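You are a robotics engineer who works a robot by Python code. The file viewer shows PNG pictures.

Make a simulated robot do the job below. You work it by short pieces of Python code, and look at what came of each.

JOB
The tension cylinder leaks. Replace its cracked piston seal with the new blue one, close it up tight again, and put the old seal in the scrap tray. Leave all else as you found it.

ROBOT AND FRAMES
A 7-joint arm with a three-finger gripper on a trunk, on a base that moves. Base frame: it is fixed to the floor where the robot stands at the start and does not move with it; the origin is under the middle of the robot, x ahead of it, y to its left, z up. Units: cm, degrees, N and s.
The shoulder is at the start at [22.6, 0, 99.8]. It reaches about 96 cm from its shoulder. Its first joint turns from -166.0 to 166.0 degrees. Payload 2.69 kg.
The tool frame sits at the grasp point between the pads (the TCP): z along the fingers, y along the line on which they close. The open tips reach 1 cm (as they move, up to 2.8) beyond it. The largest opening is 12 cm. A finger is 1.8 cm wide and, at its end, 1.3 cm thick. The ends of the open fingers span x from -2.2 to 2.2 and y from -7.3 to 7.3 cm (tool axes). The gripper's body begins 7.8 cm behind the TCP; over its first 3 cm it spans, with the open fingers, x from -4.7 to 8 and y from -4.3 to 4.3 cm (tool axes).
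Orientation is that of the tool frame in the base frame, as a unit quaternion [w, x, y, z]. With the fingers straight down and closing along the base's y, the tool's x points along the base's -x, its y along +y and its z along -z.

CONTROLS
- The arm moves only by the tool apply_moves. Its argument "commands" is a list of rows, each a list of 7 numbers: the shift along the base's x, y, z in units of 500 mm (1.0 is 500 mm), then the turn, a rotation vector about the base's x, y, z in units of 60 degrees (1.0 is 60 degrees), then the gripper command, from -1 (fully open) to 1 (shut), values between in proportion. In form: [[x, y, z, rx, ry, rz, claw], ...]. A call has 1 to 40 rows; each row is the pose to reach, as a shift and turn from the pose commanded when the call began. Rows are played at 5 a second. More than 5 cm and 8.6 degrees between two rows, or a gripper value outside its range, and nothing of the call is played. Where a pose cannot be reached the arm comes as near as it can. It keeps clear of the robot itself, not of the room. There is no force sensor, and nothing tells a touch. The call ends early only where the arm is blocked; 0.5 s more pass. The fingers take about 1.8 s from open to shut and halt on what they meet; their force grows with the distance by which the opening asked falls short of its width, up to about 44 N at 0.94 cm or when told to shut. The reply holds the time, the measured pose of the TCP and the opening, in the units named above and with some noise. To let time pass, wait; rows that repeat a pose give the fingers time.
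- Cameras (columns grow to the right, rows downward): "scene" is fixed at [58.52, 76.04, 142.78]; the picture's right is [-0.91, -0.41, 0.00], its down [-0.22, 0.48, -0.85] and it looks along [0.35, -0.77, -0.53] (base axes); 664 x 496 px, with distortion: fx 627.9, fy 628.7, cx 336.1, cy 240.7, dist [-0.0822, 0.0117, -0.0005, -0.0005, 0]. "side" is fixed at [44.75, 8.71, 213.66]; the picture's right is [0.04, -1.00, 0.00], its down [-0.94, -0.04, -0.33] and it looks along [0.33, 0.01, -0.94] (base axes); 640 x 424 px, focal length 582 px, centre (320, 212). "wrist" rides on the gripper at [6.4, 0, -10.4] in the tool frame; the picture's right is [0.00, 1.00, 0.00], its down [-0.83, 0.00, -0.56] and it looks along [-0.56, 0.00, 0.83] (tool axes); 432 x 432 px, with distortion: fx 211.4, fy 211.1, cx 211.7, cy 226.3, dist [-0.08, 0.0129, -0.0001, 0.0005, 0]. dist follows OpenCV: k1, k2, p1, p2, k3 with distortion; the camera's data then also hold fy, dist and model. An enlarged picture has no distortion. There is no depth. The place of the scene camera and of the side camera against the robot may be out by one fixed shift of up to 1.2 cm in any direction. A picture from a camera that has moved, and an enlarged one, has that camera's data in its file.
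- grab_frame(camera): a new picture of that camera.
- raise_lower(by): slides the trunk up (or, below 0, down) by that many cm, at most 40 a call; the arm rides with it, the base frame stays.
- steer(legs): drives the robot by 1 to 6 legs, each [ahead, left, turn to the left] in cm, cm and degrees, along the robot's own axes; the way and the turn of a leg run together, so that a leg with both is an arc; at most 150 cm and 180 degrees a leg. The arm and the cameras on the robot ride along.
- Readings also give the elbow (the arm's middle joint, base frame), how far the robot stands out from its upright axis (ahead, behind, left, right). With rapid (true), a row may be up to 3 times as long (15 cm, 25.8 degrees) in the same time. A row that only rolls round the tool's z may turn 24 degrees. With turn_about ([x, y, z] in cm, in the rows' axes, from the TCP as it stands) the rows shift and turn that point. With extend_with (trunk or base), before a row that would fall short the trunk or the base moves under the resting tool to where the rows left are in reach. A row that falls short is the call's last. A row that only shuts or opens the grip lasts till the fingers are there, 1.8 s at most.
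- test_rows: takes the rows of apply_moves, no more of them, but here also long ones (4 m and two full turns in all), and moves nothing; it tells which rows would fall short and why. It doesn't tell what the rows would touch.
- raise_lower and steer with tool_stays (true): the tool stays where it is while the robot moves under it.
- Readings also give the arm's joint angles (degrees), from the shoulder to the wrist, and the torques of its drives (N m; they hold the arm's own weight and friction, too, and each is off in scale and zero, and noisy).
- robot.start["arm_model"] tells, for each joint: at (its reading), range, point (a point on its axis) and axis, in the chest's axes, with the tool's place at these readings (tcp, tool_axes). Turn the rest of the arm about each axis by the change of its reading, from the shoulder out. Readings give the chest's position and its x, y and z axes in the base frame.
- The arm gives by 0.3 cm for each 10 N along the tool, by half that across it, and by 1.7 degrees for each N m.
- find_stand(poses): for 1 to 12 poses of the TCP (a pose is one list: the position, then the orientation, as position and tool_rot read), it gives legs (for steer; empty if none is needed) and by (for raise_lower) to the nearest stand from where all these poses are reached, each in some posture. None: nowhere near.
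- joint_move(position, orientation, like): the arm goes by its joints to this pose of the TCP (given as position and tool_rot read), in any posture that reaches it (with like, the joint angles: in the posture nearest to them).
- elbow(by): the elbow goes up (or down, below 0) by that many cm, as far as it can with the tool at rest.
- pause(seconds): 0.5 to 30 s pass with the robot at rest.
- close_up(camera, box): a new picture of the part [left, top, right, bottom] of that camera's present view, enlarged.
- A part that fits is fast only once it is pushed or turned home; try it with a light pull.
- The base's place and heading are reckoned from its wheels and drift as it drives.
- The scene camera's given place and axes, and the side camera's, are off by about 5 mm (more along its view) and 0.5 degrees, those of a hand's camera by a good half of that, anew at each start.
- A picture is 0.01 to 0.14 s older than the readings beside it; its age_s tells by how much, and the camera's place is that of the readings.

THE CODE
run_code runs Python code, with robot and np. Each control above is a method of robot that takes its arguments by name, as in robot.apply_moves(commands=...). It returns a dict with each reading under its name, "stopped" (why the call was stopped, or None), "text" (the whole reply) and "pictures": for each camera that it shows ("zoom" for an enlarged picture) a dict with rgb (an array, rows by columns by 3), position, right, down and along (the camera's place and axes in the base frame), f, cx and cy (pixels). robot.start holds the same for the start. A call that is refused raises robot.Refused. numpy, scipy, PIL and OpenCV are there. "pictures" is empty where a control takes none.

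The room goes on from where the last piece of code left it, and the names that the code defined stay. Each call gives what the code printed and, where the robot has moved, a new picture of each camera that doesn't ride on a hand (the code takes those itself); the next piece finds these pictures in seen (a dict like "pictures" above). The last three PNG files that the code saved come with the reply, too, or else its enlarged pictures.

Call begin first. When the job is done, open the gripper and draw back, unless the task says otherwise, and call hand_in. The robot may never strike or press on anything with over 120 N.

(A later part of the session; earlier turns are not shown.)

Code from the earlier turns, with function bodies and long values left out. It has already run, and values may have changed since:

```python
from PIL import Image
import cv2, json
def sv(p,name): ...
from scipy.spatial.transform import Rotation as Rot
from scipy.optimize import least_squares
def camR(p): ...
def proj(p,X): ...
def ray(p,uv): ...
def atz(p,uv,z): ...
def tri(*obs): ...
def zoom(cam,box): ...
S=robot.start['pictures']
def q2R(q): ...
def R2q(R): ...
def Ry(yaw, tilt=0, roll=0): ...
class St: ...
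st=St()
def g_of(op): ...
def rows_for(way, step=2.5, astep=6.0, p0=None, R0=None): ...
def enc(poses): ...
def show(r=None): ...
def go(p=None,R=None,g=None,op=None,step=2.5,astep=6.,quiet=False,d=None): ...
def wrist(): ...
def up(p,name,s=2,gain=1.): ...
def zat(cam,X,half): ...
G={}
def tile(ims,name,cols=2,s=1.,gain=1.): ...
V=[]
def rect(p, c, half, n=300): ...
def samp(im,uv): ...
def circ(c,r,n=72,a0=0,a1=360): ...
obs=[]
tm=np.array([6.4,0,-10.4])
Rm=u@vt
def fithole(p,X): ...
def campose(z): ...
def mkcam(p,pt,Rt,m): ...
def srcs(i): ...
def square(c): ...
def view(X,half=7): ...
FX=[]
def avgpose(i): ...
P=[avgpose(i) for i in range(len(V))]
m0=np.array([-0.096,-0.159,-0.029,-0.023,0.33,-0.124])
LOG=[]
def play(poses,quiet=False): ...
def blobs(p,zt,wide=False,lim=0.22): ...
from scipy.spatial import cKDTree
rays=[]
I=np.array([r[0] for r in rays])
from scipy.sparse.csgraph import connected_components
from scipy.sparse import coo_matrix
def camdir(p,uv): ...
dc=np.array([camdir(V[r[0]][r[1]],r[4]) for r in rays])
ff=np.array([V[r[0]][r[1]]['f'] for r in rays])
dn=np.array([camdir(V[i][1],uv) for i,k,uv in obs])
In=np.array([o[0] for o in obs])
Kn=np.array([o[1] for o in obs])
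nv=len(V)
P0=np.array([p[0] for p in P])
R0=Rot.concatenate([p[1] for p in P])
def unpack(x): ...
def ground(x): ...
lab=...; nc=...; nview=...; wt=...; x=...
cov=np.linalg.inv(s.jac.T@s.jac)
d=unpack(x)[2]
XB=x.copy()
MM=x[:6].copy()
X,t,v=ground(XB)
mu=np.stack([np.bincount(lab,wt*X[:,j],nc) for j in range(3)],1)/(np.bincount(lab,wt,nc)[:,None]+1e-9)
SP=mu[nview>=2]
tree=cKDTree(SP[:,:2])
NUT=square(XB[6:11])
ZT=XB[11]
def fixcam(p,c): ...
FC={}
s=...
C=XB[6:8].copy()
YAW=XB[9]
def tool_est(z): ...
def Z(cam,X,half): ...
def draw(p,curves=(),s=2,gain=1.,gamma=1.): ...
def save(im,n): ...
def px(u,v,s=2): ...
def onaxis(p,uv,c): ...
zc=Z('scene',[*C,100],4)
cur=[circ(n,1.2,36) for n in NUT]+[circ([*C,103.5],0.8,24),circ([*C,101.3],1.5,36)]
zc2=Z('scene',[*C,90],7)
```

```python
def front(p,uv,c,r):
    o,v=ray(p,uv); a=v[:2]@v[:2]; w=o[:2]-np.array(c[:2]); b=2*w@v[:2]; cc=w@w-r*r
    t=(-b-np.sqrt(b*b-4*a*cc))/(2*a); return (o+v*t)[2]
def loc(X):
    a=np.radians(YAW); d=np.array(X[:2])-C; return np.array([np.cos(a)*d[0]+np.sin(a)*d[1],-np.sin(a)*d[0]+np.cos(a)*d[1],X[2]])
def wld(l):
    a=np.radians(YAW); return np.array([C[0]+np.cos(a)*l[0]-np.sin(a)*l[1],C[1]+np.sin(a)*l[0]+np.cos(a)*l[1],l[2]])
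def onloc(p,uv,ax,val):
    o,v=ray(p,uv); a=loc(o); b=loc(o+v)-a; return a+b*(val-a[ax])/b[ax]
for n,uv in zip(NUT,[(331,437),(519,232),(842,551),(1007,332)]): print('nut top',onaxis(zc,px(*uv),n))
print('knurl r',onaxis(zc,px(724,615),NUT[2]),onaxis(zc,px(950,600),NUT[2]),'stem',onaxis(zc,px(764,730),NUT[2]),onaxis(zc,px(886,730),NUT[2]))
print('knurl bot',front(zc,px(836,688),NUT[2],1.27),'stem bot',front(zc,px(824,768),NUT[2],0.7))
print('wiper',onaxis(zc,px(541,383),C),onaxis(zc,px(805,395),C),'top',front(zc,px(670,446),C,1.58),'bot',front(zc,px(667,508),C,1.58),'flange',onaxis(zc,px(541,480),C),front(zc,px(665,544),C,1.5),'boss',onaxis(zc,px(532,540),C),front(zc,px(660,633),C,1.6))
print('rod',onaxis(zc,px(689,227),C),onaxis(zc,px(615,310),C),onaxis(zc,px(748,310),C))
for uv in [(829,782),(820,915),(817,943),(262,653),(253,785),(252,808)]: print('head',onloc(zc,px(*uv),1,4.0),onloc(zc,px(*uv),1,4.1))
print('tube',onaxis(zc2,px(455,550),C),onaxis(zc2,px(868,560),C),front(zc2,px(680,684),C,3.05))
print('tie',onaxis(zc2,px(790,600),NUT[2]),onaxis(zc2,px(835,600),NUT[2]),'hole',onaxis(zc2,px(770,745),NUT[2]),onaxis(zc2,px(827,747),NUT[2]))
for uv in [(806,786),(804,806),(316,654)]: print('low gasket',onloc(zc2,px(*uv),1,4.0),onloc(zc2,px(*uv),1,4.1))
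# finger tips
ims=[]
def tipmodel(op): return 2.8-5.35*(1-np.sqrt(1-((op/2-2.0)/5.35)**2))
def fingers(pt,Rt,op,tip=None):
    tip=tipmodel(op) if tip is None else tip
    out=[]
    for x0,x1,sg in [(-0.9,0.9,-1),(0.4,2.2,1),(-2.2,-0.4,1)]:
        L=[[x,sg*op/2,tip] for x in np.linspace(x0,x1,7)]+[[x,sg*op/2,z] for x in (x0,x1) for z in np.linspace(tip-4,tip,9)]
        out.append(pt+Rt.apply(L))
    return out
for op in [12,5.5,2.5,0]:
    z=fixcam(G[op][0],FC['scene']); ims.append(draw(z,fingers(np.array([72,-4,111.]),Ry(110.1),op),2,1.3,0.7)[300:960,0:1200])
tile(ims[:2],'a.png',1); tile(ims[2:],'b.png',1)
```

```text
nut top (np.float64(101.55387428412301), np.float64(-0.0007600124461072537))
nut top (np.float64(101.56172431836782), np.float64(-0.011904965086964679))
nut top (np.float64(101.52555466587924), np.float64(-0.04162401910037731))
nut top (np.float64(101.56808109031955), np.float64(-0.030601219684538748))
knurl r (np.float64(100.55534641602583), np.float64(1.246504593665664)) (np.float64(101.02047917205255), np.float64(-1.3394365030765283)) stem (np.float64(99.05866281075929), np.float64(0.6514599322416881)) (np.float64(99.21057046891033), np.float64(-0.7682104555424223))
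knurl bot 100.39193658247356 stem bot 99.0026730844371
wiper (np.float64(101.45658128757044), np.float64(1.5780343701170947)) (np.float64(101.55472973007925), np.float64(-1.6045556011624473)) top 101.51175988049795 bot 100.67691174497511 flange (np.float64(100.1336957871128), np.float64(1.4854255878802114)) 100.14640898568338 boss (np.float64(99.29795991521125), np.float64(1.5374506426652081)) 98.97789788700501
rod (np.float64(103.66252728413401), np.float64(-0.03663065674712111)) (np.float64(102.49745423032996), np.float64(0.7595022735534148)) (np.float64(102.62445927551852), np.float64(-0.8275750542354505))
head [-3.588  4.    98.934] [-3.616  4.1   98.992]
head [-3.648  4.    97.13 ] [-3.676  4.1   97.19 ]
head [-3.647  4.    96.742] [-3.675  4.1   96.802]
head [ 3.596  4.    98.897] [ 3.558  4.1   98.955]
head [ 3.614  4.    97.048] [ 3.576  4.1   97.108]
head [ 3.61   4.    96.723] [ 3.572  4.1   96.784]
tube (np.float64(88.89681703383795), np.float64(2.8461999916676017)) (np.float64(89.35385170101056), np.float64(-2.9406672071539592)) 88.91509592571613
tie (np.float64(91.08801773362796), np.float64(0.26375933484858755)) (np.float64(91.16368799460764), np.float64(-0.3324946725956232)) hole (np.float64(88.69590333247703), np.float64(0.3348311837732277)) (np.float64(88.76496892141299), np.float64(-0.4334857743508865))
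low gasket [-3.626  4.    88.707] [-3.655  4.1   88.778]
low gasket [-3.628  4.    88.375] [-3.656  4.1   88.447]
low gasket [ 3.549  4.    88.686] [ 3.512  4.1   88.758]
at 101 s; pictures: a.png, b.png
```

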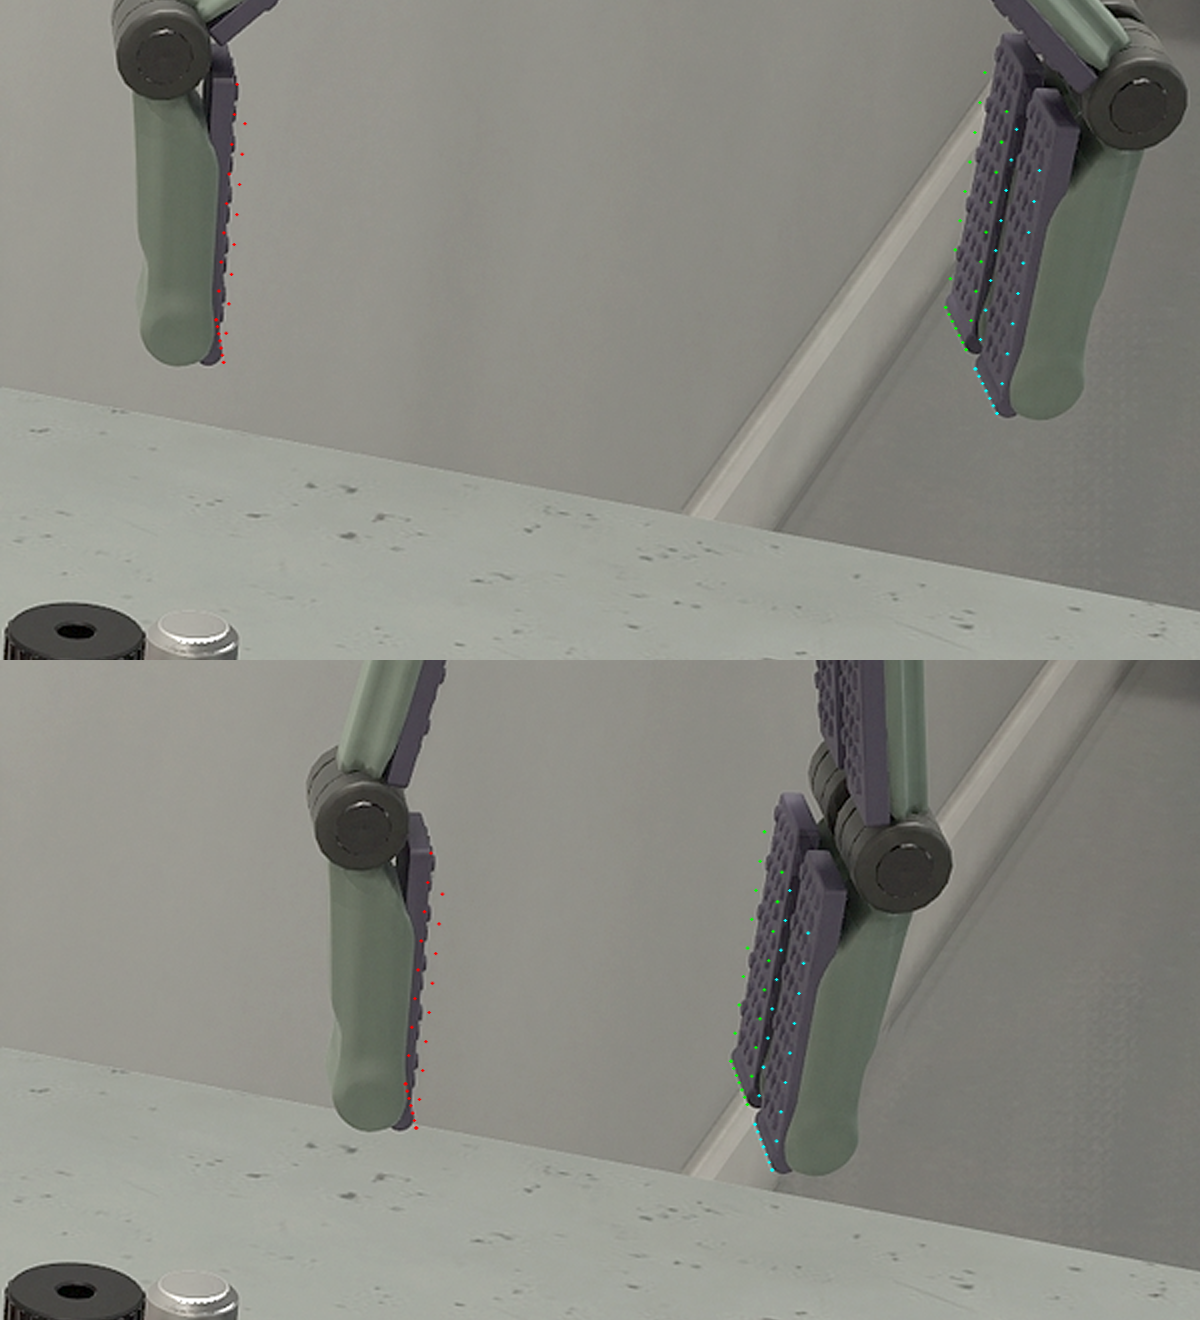

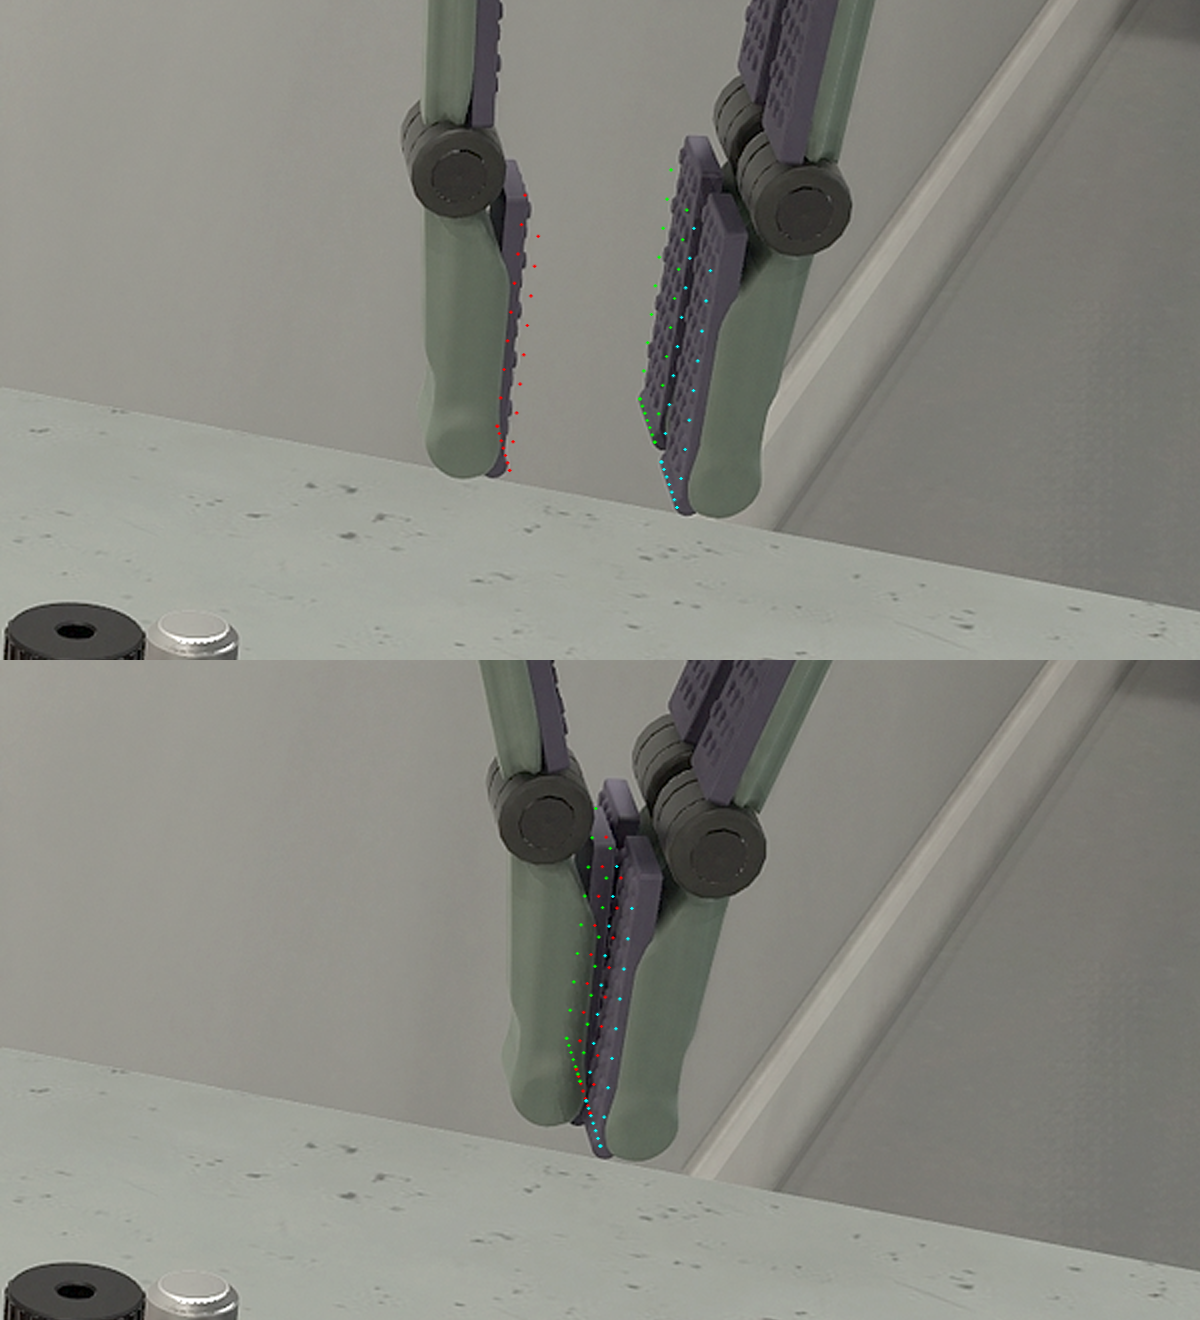

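```python
def tipz(op): return tipmodel(op)+0.08
NUT[:,2]=101.55
def hand(p,op=None): return fingers(p['tcp'],p['tR'],p['op'] if op is None else op,tipz(p['op']))
def look(X=None,hw=4,hs=4,cur=(),name='a.png',fing=False,g=0.7):
    X=st.p-[0,0,tipz(st.last['opening'])] if X is None else np.array(X,float)
    a=Z('wrist',X,hw); b=Z('scene',X,hs); st.zw,st.zs=a,b
    A=draw(a,list(cur)+(hand(a) if fing else []),2,1.2,g); Bb=draw(b,list(cur)+(hand(b) if fing else []),2,1.3,g)
    T=np.zeros((996,864+1000,3),np.uint8); T[:864,:864]=A; T[:,864:]=Bb[:,164:1164]; save(T,name); return a,b
def pw(u,v): return px(u,v)
def ps(u,v): return px(u-864+164,v)
def drift(n=8):
    L=LOG[-n:]; print('drift',np.mean([l[1] for l in L],0),np.mean([l[2] for l in L],0))
n=NUT[3]
go([n[0],n[1],109],32,op=3.6); go([n[0],n[1],105.5],step=1)
look(n,cur=[circ(n,1.2,36)],fing=True); drift(2)
```

```text
t 102.9 p [74.71, -7.56, 109.04] ypr [31.94  0.32 -0.27] err [-0.27 -0.07  0.04] op 3.62 j [-35.0, 112.1, 71.1, 78.4, 70.3, 111.5, 97.2] tq [-0.49, 18.42, -8.02, -0.94, 0.14, 0.18, 0.38] stop None
t 104.1 p [74.76, -7.48, 105.48] ypr [32.05  0.25 -0.05] err [-0.22  0.01 -0.02] op 3.62 j [-36.5, 109.2, 72.6, 83.0, 71.8, 108.6, 95.4] tq [-0.67, 18.49, -8.34, -0.96, 0.17, 0.22, 0.43] stop None
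drift [-0.244 -0.03   0.01 ] [-0.284  0.157 -0.007]
at 104 s; pictures: scene, side, a.png
```

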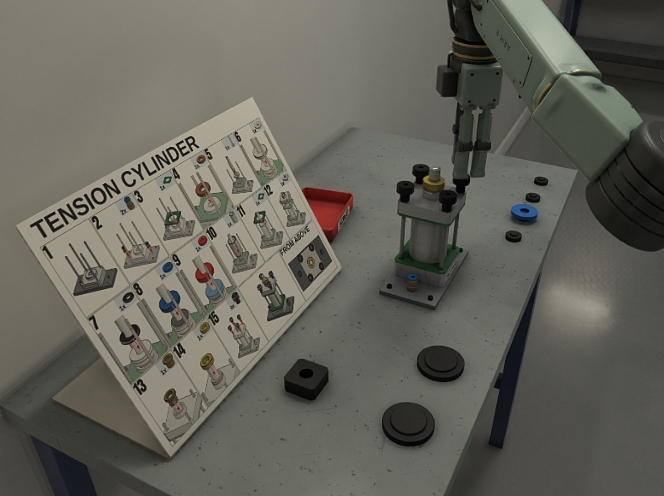

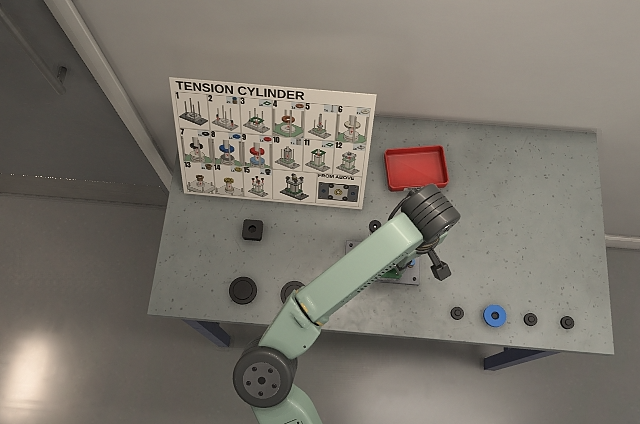

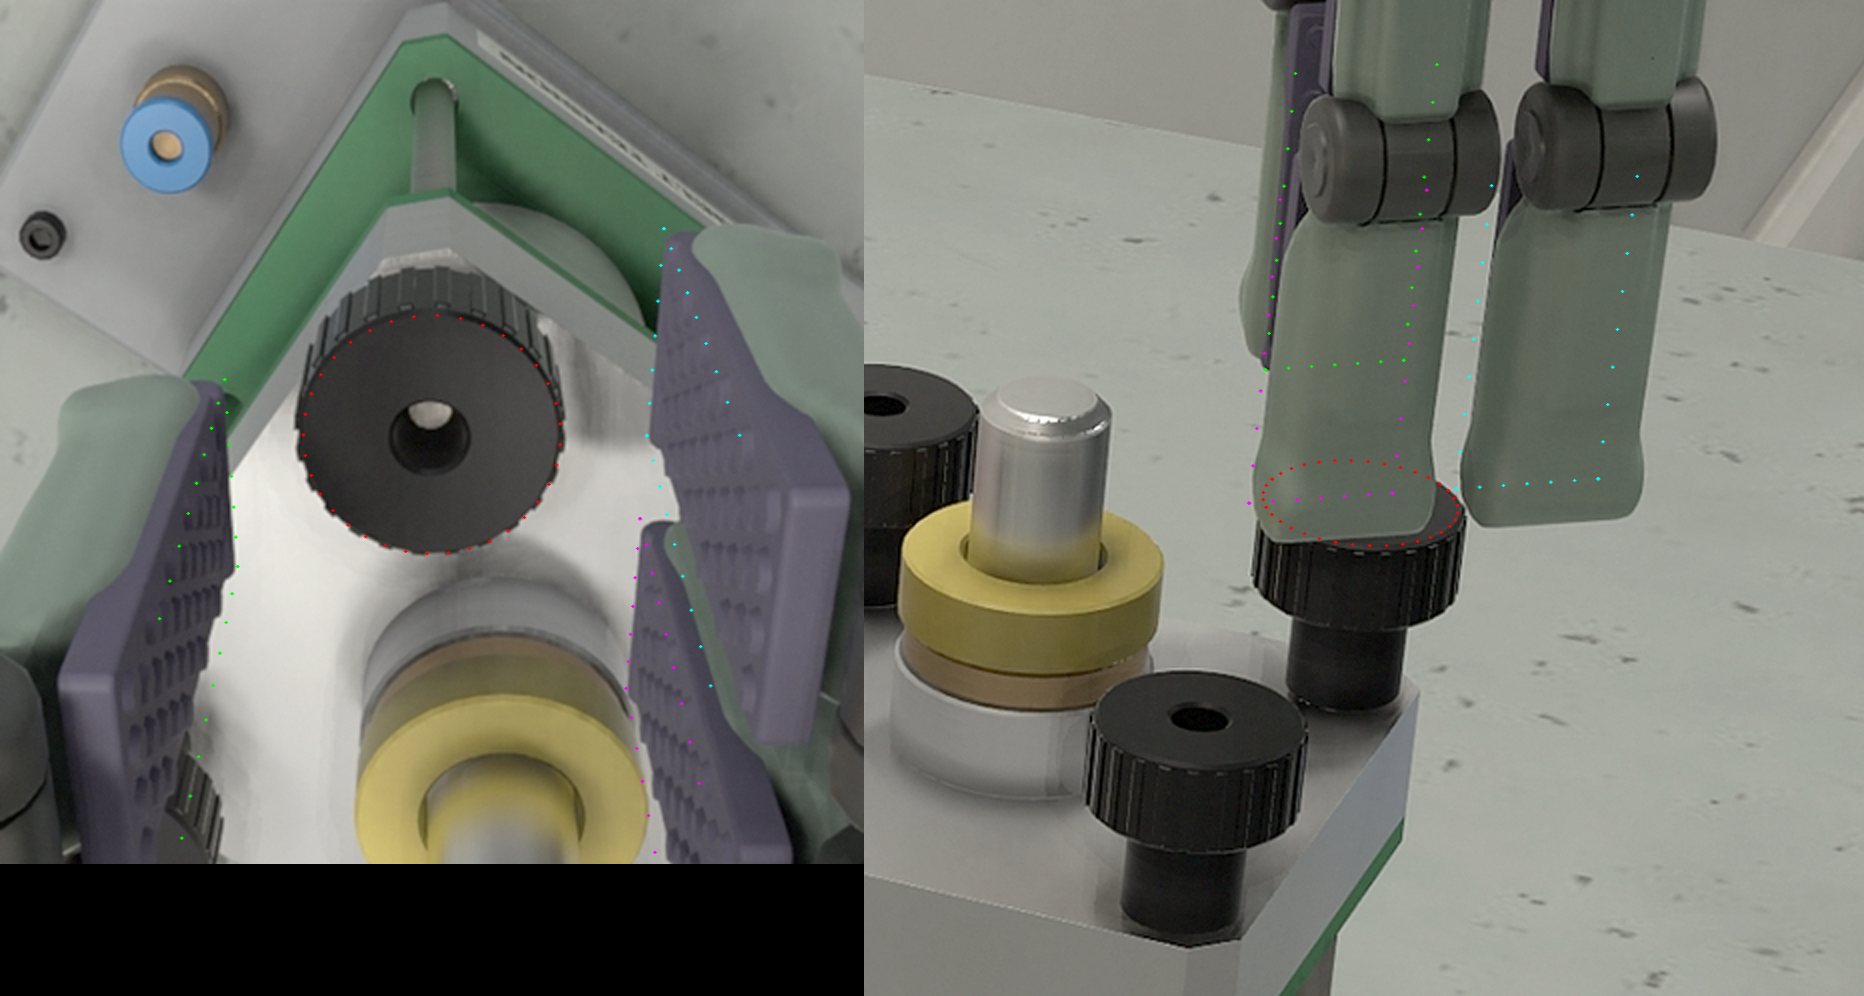

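```python
def fitc(p,c0,rs,span=0.3,arc=(0,360),w=0.035,zfree=False):
    # rs: list of (radius, dz); maximise the colour step across the circles
    im=np.log(cv2.GaussianBlur(p['rgb'].astype(np.float32),(0,0),0.6)+12)
    def score(c):
        t=0
        for r,dz in rs:
            cc=np.array(c)+[0,0,dz]
            uv=proj(p,np.r_[circ(cc,r+w,90,*arc),circ(cc,r-w,90,*arc)]); v=samp(im,uv[None])[0]
            t+=np.sqrt(np.clip(np.abs(v[:90]-v[90:]).mean(1),0,0.4)).mean()
        return t
    c=np.array(c0,float)
    for stp,n in [(0.03,int(span/0.03)),(0.008,4)]:
        s,dx,dy=max((score(c+[dx*stp,dy*stp,0]),dx,dy) for dx in range(-n,n+1) for dy in range(-n,n+1)); c=c+[dx*stp,dy*stp,0]
    return c,s/len(rs)
def truepos(z,ref,rs,**k):
    c,s=fitc(z,ref,rs,**k); return z['tcp']-(c-np.array(ref)),s
E=[]
for dz,yaw in [(107,60),(107.5,100),(107,140),(107.5,180),(107,220),(107.5,180),(107,120),(106.5,70),(106,32)]:
    go([n[0],n[1],dz],yaw,astep=8,quiet=True); z=Z('wrist',n,4); tp,s=truepos(z,n,[(0.355,0),(1.2,0)])
    E.append(tp-st.p); print(yaw,LOG[-1][1],LOG[-1][2],'vis',tp-st.p,round(s,2))
drift(9); print(np.mean(E,0),np.std(E,0))
```

```text
60 [-0.069 -0.07  -0.12 ] [-0.157  0.042 -0.254] vis [-0.044  0.047 -0.063] 0.53
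100 [-0.149 -0.13   0.02 ] [-0.    -0.     0.066] vis [-0.112 -0.065 -0.015] 0.55
140 [ 0.021  0.03  -0.01 ] [-0.    -0.     0.014] vis [-0.047  0.043 -0.026] 0.51
180 [-0.129 -0.02   0.04 ] [-0.    -0.    -0.344] vis [0.028 0.045 0.033] 0.51
220 [-0.029  0.08   0.04 ] [ 0.039 -0.108  0.133] vis [-0.098  0.096  0.001] 0.56
180 [-0.059 -0.03   0.04 ] [-0.229 -0.115 -0.573] vis [-0.031 -0.057 -0.026] 0.52
120 [-0.089 -0.01   0.06 ] [-0.199  0.115 -0.158] vis [-0.072  0.033 -0.016] 0.51
70 [-0.139  0.02   0.   ] [-0.028 -0.16  -0.204] vis [-0.103  0.041 -0.024] 0.54
32 [-0.089  0.04  -0.07 ] [-0.142  0.079  0.048] vis [-0.114  0.071 -0.043] 0.56
drift [-0.081 -0.01   0.   ] [-0.079 -0.016 -0.141]
[-0.066  0.028 -0.02 ] [0.044 0.051 0.025]
at 117 s; pictures: scene, side, 229_zoom.png, 232_zoom.png, 235_zoom.png
```

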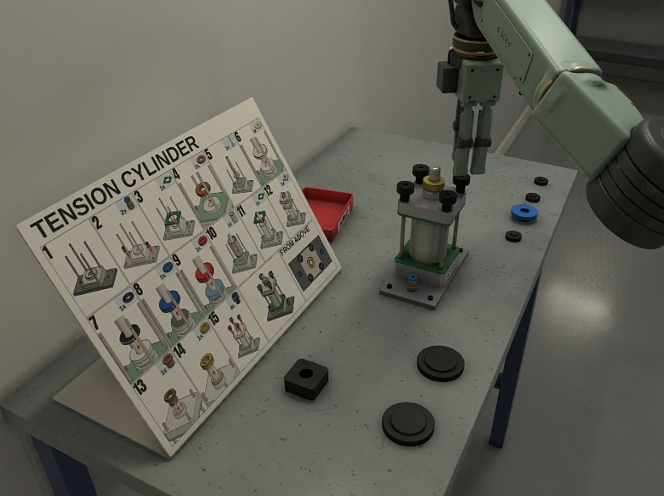

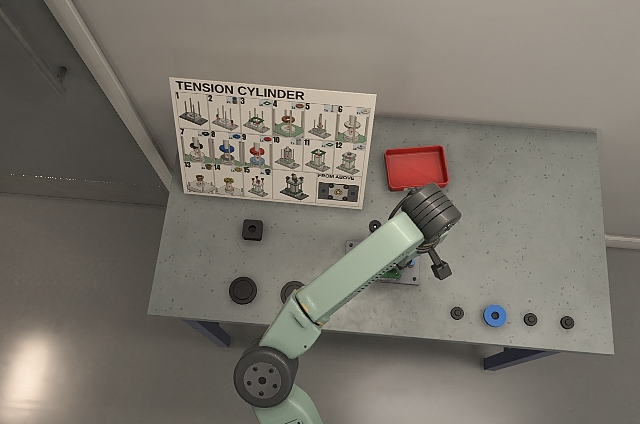

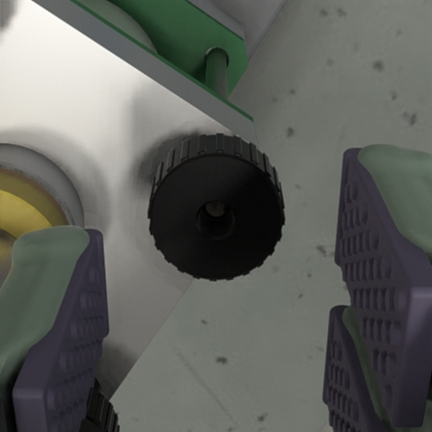

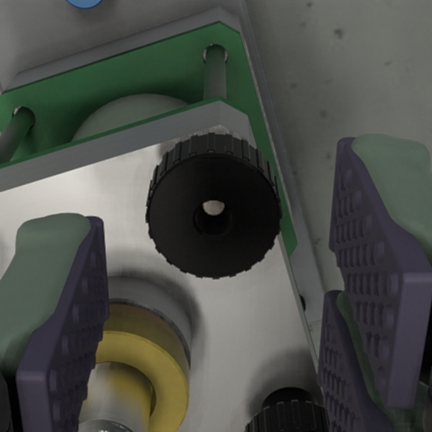

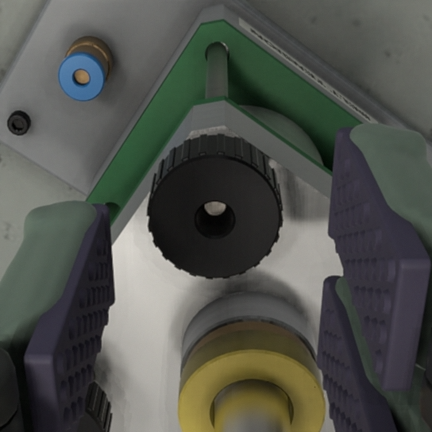

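```python
st.p=st.p+np.array([-0.07,0.02,-0.02]); st.R=Rot.from_rotvec(np.radians([-0.03,0,-0.14]))*st.R
ZN=103.3
go([n[0],n[1],105],32); go([n[0],n[1],ZN],step=0.6)
go(g=1); 
look(n,cur=[circ(n,1.2,36)]); z0=st.zw
for y in [34,36,38,40,44,48,56,64]:
    r=go(R=y,astep=2,quiet=True); print(y,LOG[-1][1],LOG[-1][2],r['opening'],r['joint torques'])
look(n,cur=[circ(n,1.2,36)],name='b.png')
```

```text
t 118.1 p [74.97, -7.44, 105.14] ypr [32.05  0.03 -0.11] err [-0.01  0.05  0.14] op 3.62 j [-36.5, 108.6, 72.6, 83.4, 72.6, 108.5, 95.6] tq [-1.19, 18.34, -8.56, -0.83, 0.07, 0.23, 0.47] stop None
t 119.0 p [74.96, -7.49, 103.29] ypr [32.05  0.14 -0.08] err [-0.02 -0.   -0.01] op 3.62 j [-37.1, 107.2, 73.5, 85.4, 73.4, 107.1, 94.9] tq [-1.0, 18.08, -8.86, -0.89, 0.23, 0.16, 0.38] stop None
t 120.0 p [74.91, -7.55, 103.26] ypr [32.05  0.06 -0.22] err [-0.07 -0.06 -0.04] op 2.32 j [-37.1, 107.1, 73.5, 85.4, 73.4, 106.9, 94.8] tq [-1.24, 18.28, -8.77, -1.16, 0.04, 0.96, 0.49] stop None
34 [-0.069 -0.06  -0.04 ] [-0.219 -0.067 -0.283] 2.32 [-1.75, 19.77, -8.99, -1.37, -0.02, 0.91, 0.37]
36 [-0.059 -0.06  -0.04 ] [-0.109 -0.035 -0.471] 2.32 [-2.36, 20.44, -8.9, -1.37, 0.13, 0.78, 0.39]
38 [-0.059 -0.06  -0.04 ] [-0.217 -0.075 -0.55 ] 2.32 [-1.81, 20.12, -9.36, -1.7, 0.09, 0.72, 0.34]
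40 [-0.059 -0.06  -0.04 ] [-0.176 -0.186 -0.484] 2.32 [-2.06, 19.01, -8.81, -1.01, -0.01, 0.68, 0.35]
44 [-0.059 -0.06  -0.04 ] [-0.063 -0.149 -0.567] 2.32 [-1.59, 19.07, -8.63, -1.33, 0.05, 0.73, 0.35]
48 [-0.049 -0.06  -0.04 ] [-0.163 -0.198 -0.354] 2.32 [-1.7, 19.15, -8.14, -1.48, -0.08, 0.75, 0.32]
56 [-0.049 -0.05  -0.04 ] [-0.101 -0.054 -0.205] 2.32 [-1.44, 18.99, -9.46, -1.62, 0.05, 0.93, 0.43]
64 [-0.039 -0.05  -0.04 ] [-0.036 -0.158 -0.244] 2.32 [-1.36, 19.23, -8.77, -1.74, 0.06, 0.25, 0.28]
at 125 s; pictures: scene, side, a.png, b.png
```

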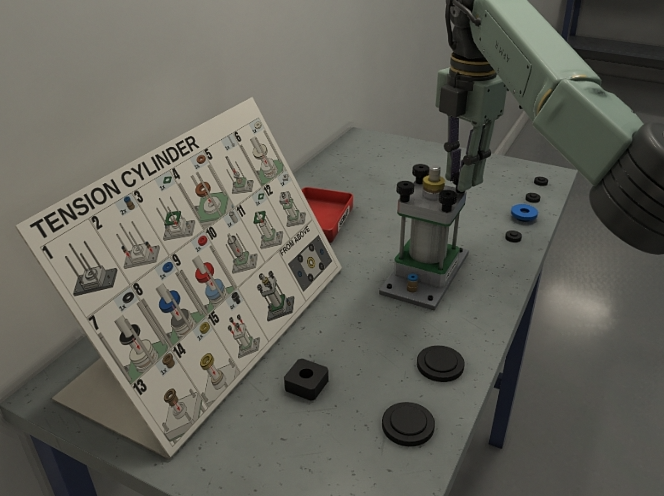

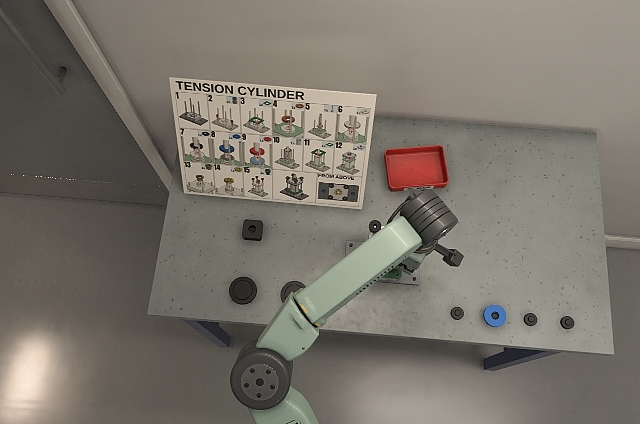

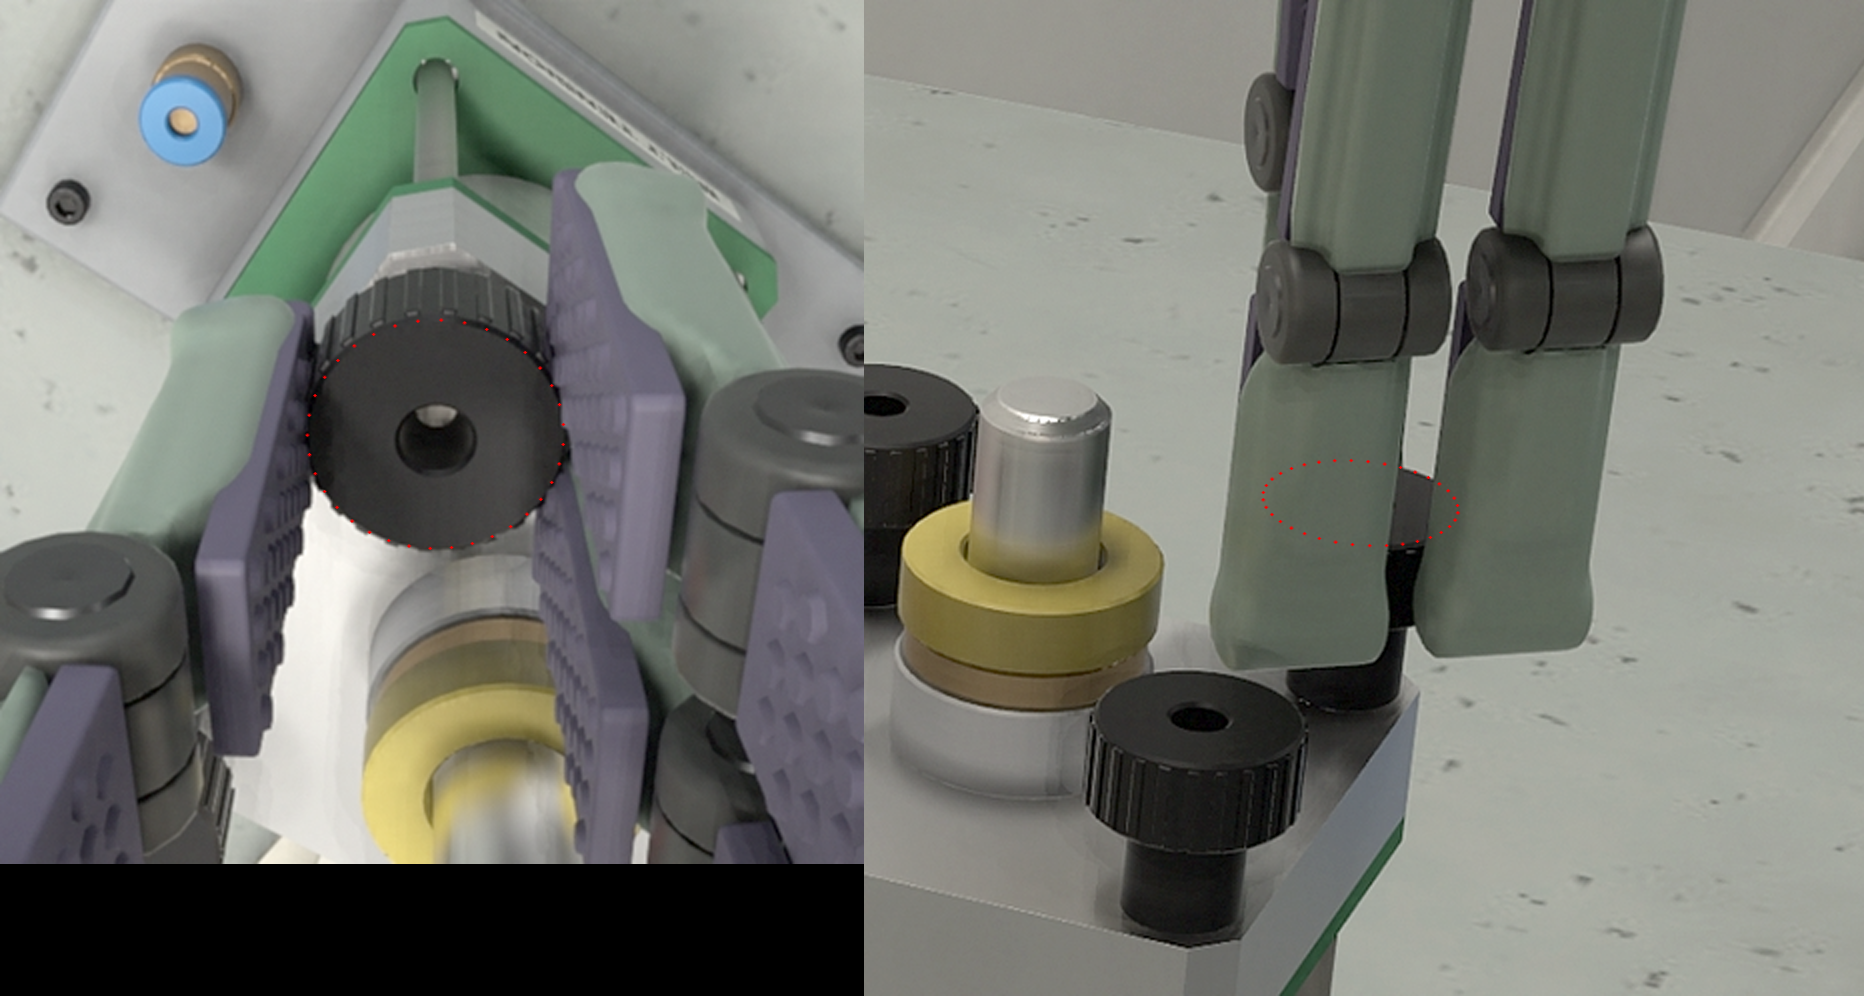

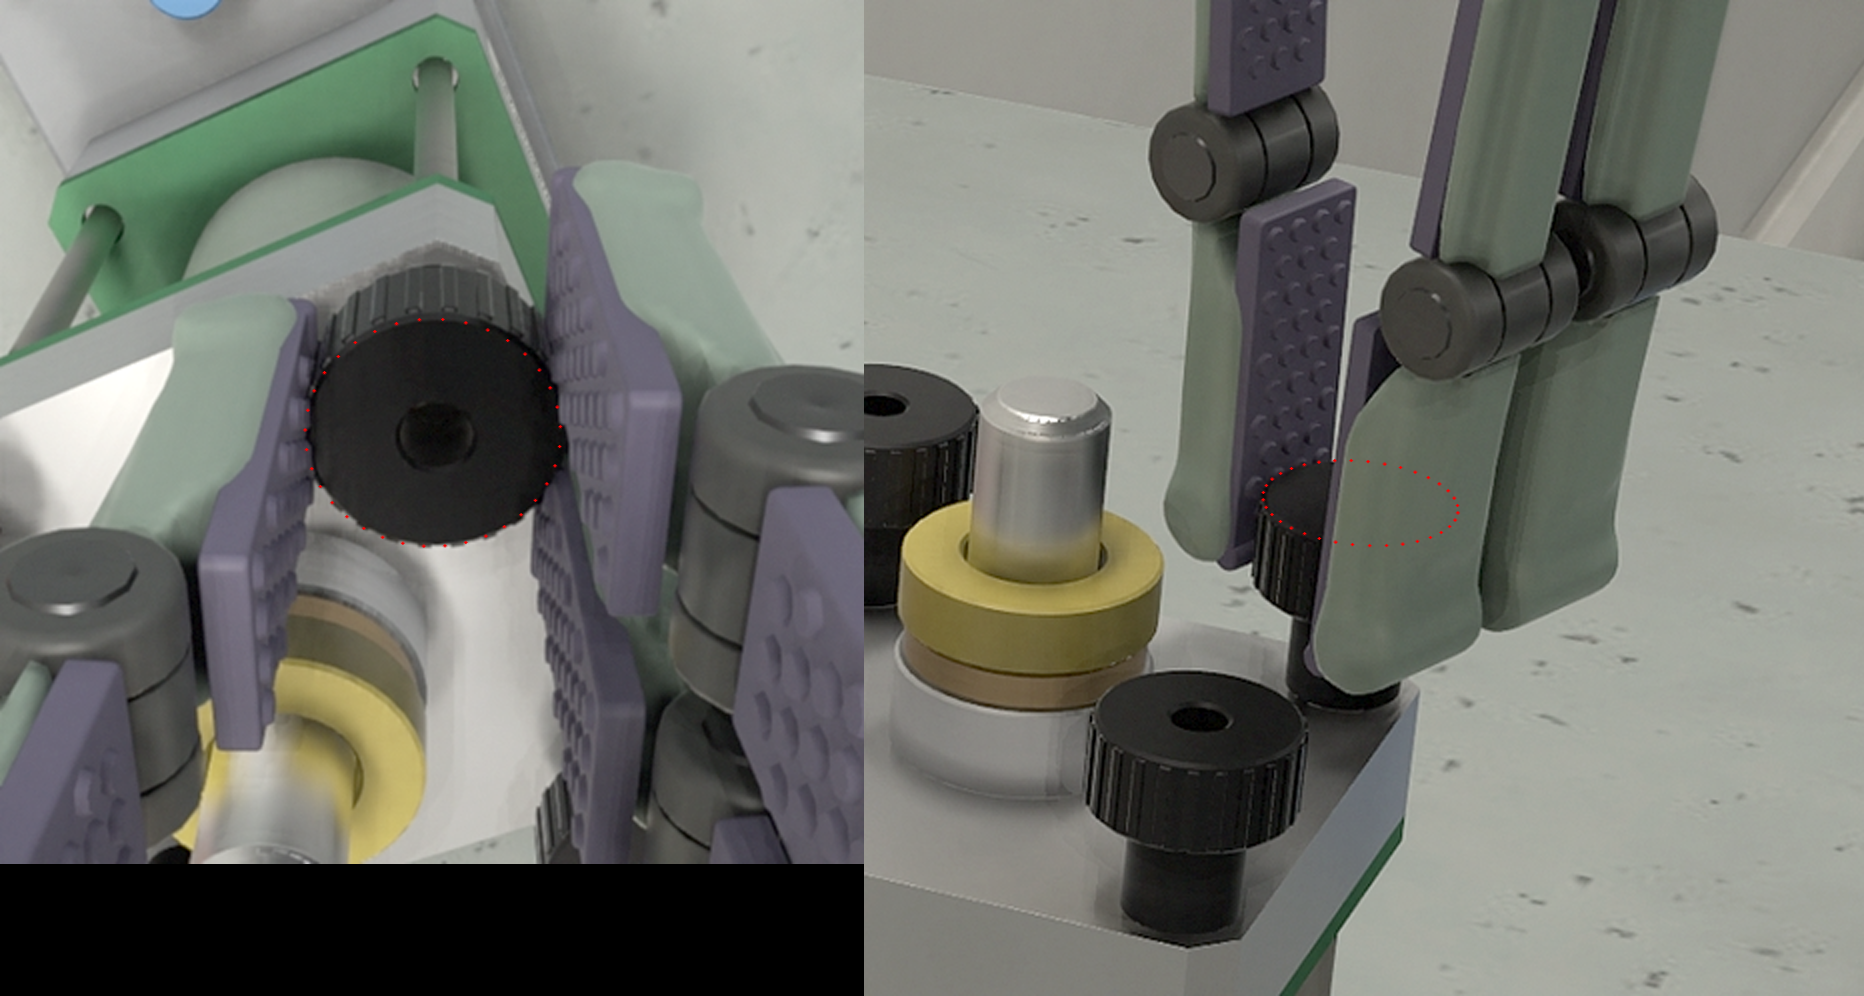

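```python
ims=[]
for y in [100,132,165,200,232]:
    r=go(R=y,astep=6,quiet=True); print(y,LOG[-1][1],LOG[-1][2],r['opening'],r['joint torques'])
    ims.append(draw(Z('wrist',n,3),[circ(n,1.2,36)],1,1.3,0.6))
go(op=3.6); go([n[0],n[1],105.6],step=1)
tile(ims,'b.png',3)
look(n,cur=[circ(n,1.2,36)])
```

```text
100 [-0.029 -0.01  -0.03 ] [ 0.014 -0.161  0.139] 2.32 [-0.13, 18.35, -8.81, -1.15, -0.56, 0.57, 0.43]
132 [ 0.031  0.05  -0.06 ] [ 0.105 -0.047  0.098] 2.32 [-0.22, 18.03, -9.56, -1.35, -0.37, 0.35, 0.41]
165 [ 0.011  0.07  -0.05 ] [ 0.114 -0.015 -0.061] 2.32 [-0.1, 18.15, -8.69, -2.44, -0.18, 0.06, 0.37]
200 [0.141 0.17  0.08 ] [ 0.113  0.02  -0.077] 2.32 [-0.74, 18.31, -8.27, -2.62, 0.12, 0.23, 0.5]
232 [0.111 0.15  0.09 ] [ 0.053  0.153 -0.049] 2.32 [1.24, 18.31, -9.37, -3.42, -0.06, -0.47, 0.33]
t 133.4 p [75.09, -7.37, 103.38] ypr [-127.9    -0.05   -0.15] err [0.11 0.12 0.08] op 3.63 j [-39.0, 115.8, 82.4, 85.3, 64.6, 99.0, -102.2] tq [-0.56, 18.31, -8.82, -3.29, 0.1, 0.29, 0.48] stop None
t 134.4 p [74.9, -7.61, 105.52] ypr [-128.05   -0.05   -0.15] err [-0.08 -0.12 -0.08] op 3.63 j [-38.2, 117.4, 81.4, 82.6, 63.4, 101.2, -101.2] tq [-0.96, 17.8, -8.14, -2.92, 0.14, 0.28, 0.46] stop None
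at 134 s; pictures: scene, side, b.png, a.png
```

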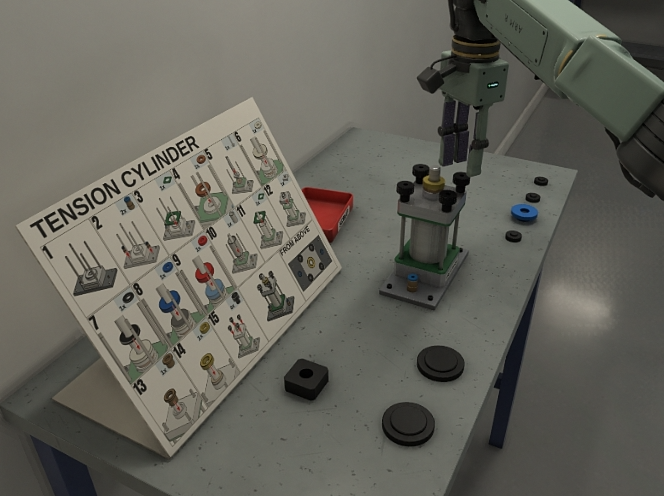

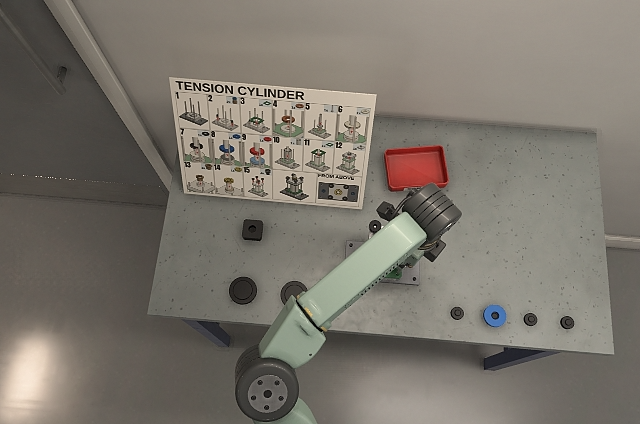

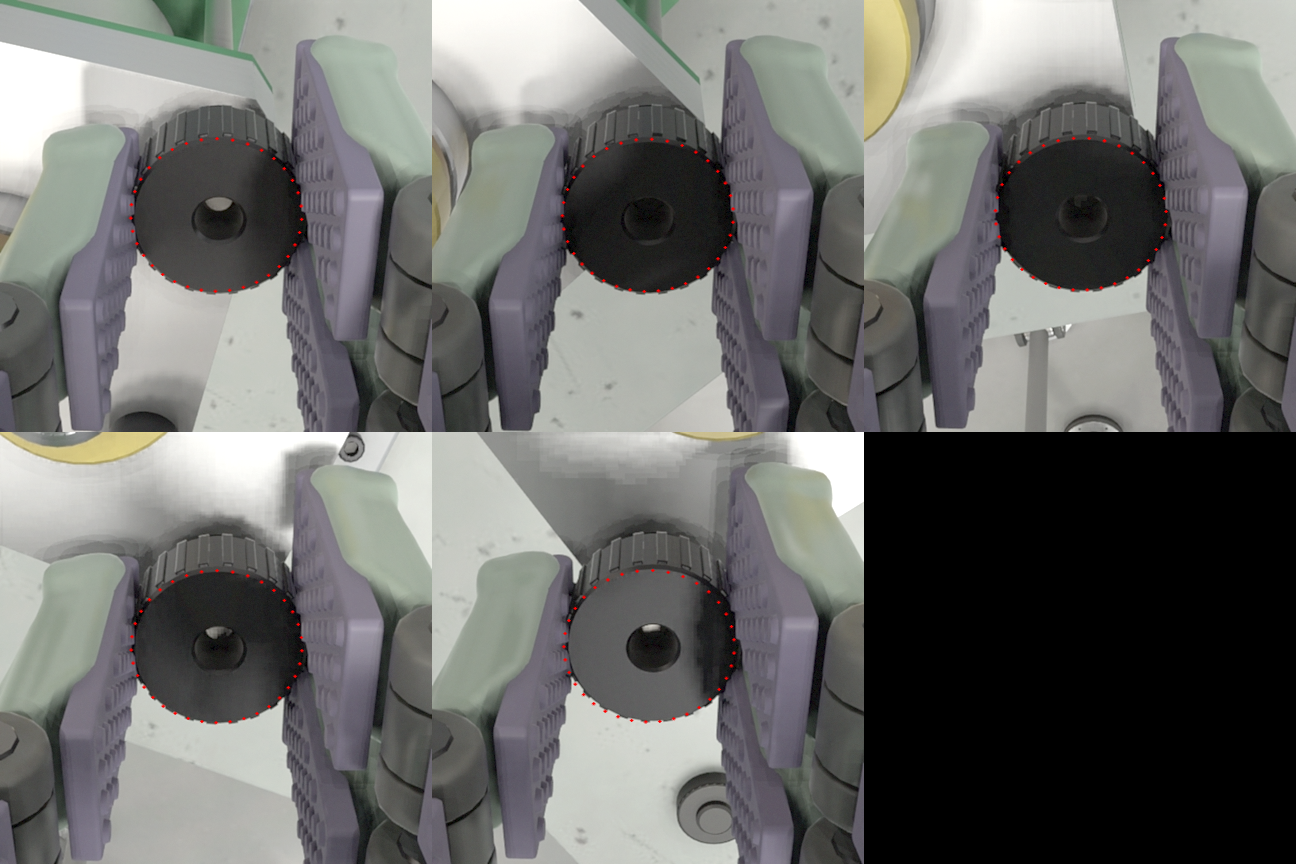

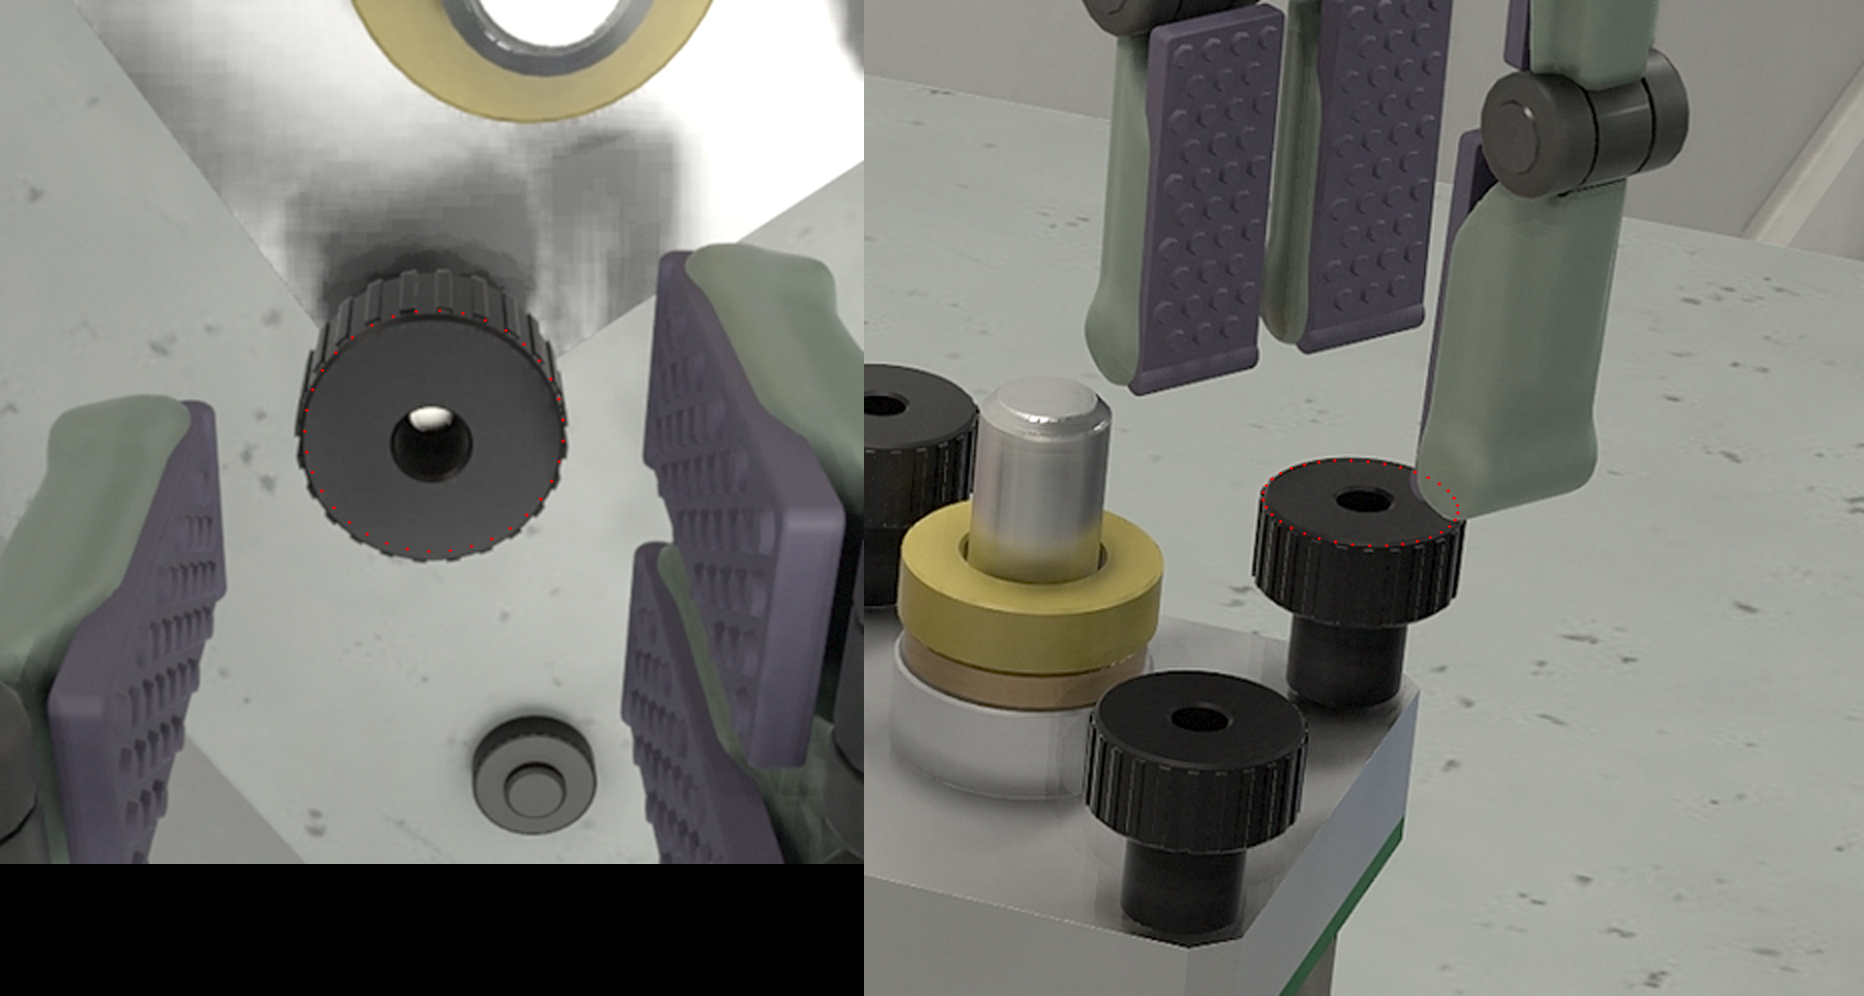

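```python
def topz(): return Z('scene',[*C,100],4)
def nutrise(k,z=None):
    z=z or topz(); u=proj(zc,NUT[k])[0].round().astype(int)
    T=zc['rgb'][u[1]-14:u[1]+15,u[0]-25:u[0]+26].astype(np.float32).mean(2)
    Sx=z['rgb'][max(0,u[1]-100):u[1]+22,u[0]-35:u[0]+36].astype(np.float32).mean(2); y0=max(0,u[1]-100)
    m=cv2.matchTemplate(cv2.resize(Sx,None,fx=4,fy=4,interpolation=cv2.INTER_CUBIC),cv2.resize(T,None,fx=4,fy=4,interpolation=cv2.INTER_CUBIC),cv2.TM_CCOEFF_NORMED)
    j,i=np.unravel_index(m.argmax(),m.shape); dv=j/4+y0-(u[1]-14); du=i/4-10
    k1=proj(zc,NUT[k]+[0,0,1])[0]-proj(zc,NUT[k])[0]
    return round(dv/k1[1],3),du,round(float(m.max()),2)
print(nutrise(3))
def rot_to(y0,y1,dz=0,astep=12):
    # pure roll in pieces (rows of astep degrees)
    n_=max(1,int(np.ceil(abs(y1-y0)/astep))); p0=st.p.copy()
    return [(p0+[0,0,dz*i/n_],Ry(y0+(y1-y0)*i/n_),st.g) for i in range(1,n_+1)]
def turn(y0,y1,dz=0,astep=8,quiet=True): return play(rot_to(y0,y1,dz,astep),quiet)
turn(232,32,astep=20); go([n[0],n[1],ZN+0.05],step=1,quiet=True); go(g=1)
turn(32,232,dz=0.055); show()
a=Z('scene',n,3)
go(d=[0,0,0.3]); b=Z('scene',n,3)
tile([draw(a,[],1,1.3,.6),draw(b,[],1,1.3,.6)],'a.png')
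```

```text
(np.float64(0.048), np.float64(0.25), 0.96)
t 138.8 p [75.0, -7.53, 103.29] ypr [32.05  0.08  0.14] err [ 0.02 -0.04 -0.06] op 2.32 j [-37.7, 109.5, 75.8, 85.3, 71.1, 104.9, 95.5] tq [-0.87, 18.14, -8.79, -1.39, 0.03, 0.76, 0.43] stop None
t 144.2 p [74.83, -7.56, 103.42] ypr [-128.15    0.05   -0.1 ] err [-0.15 -0.07  0.02] op 2.32 j [-38.9, 115.8, 82.1, 85.0, 64.6, 99.3, -101.9] tq [-1.28, 17.99, -8.57, -3.23, 0.62, -0.22, 0.37] stop None
t 144.5 p [74.83, -7.55, 103.42] ypr [-128.05    0.05   -0.1 ] err [-0.15 -0.06 -0.28] op 2.32 j [-39.0, 115.9, 82.1, 85.1, 64.5, 99.3, -102.1] tq [-1.63, 20.86, -10.92, -3.89, 0.46, 0.1, 0.32] stop None
at 145 s; pictures: scene, side, a.png
```

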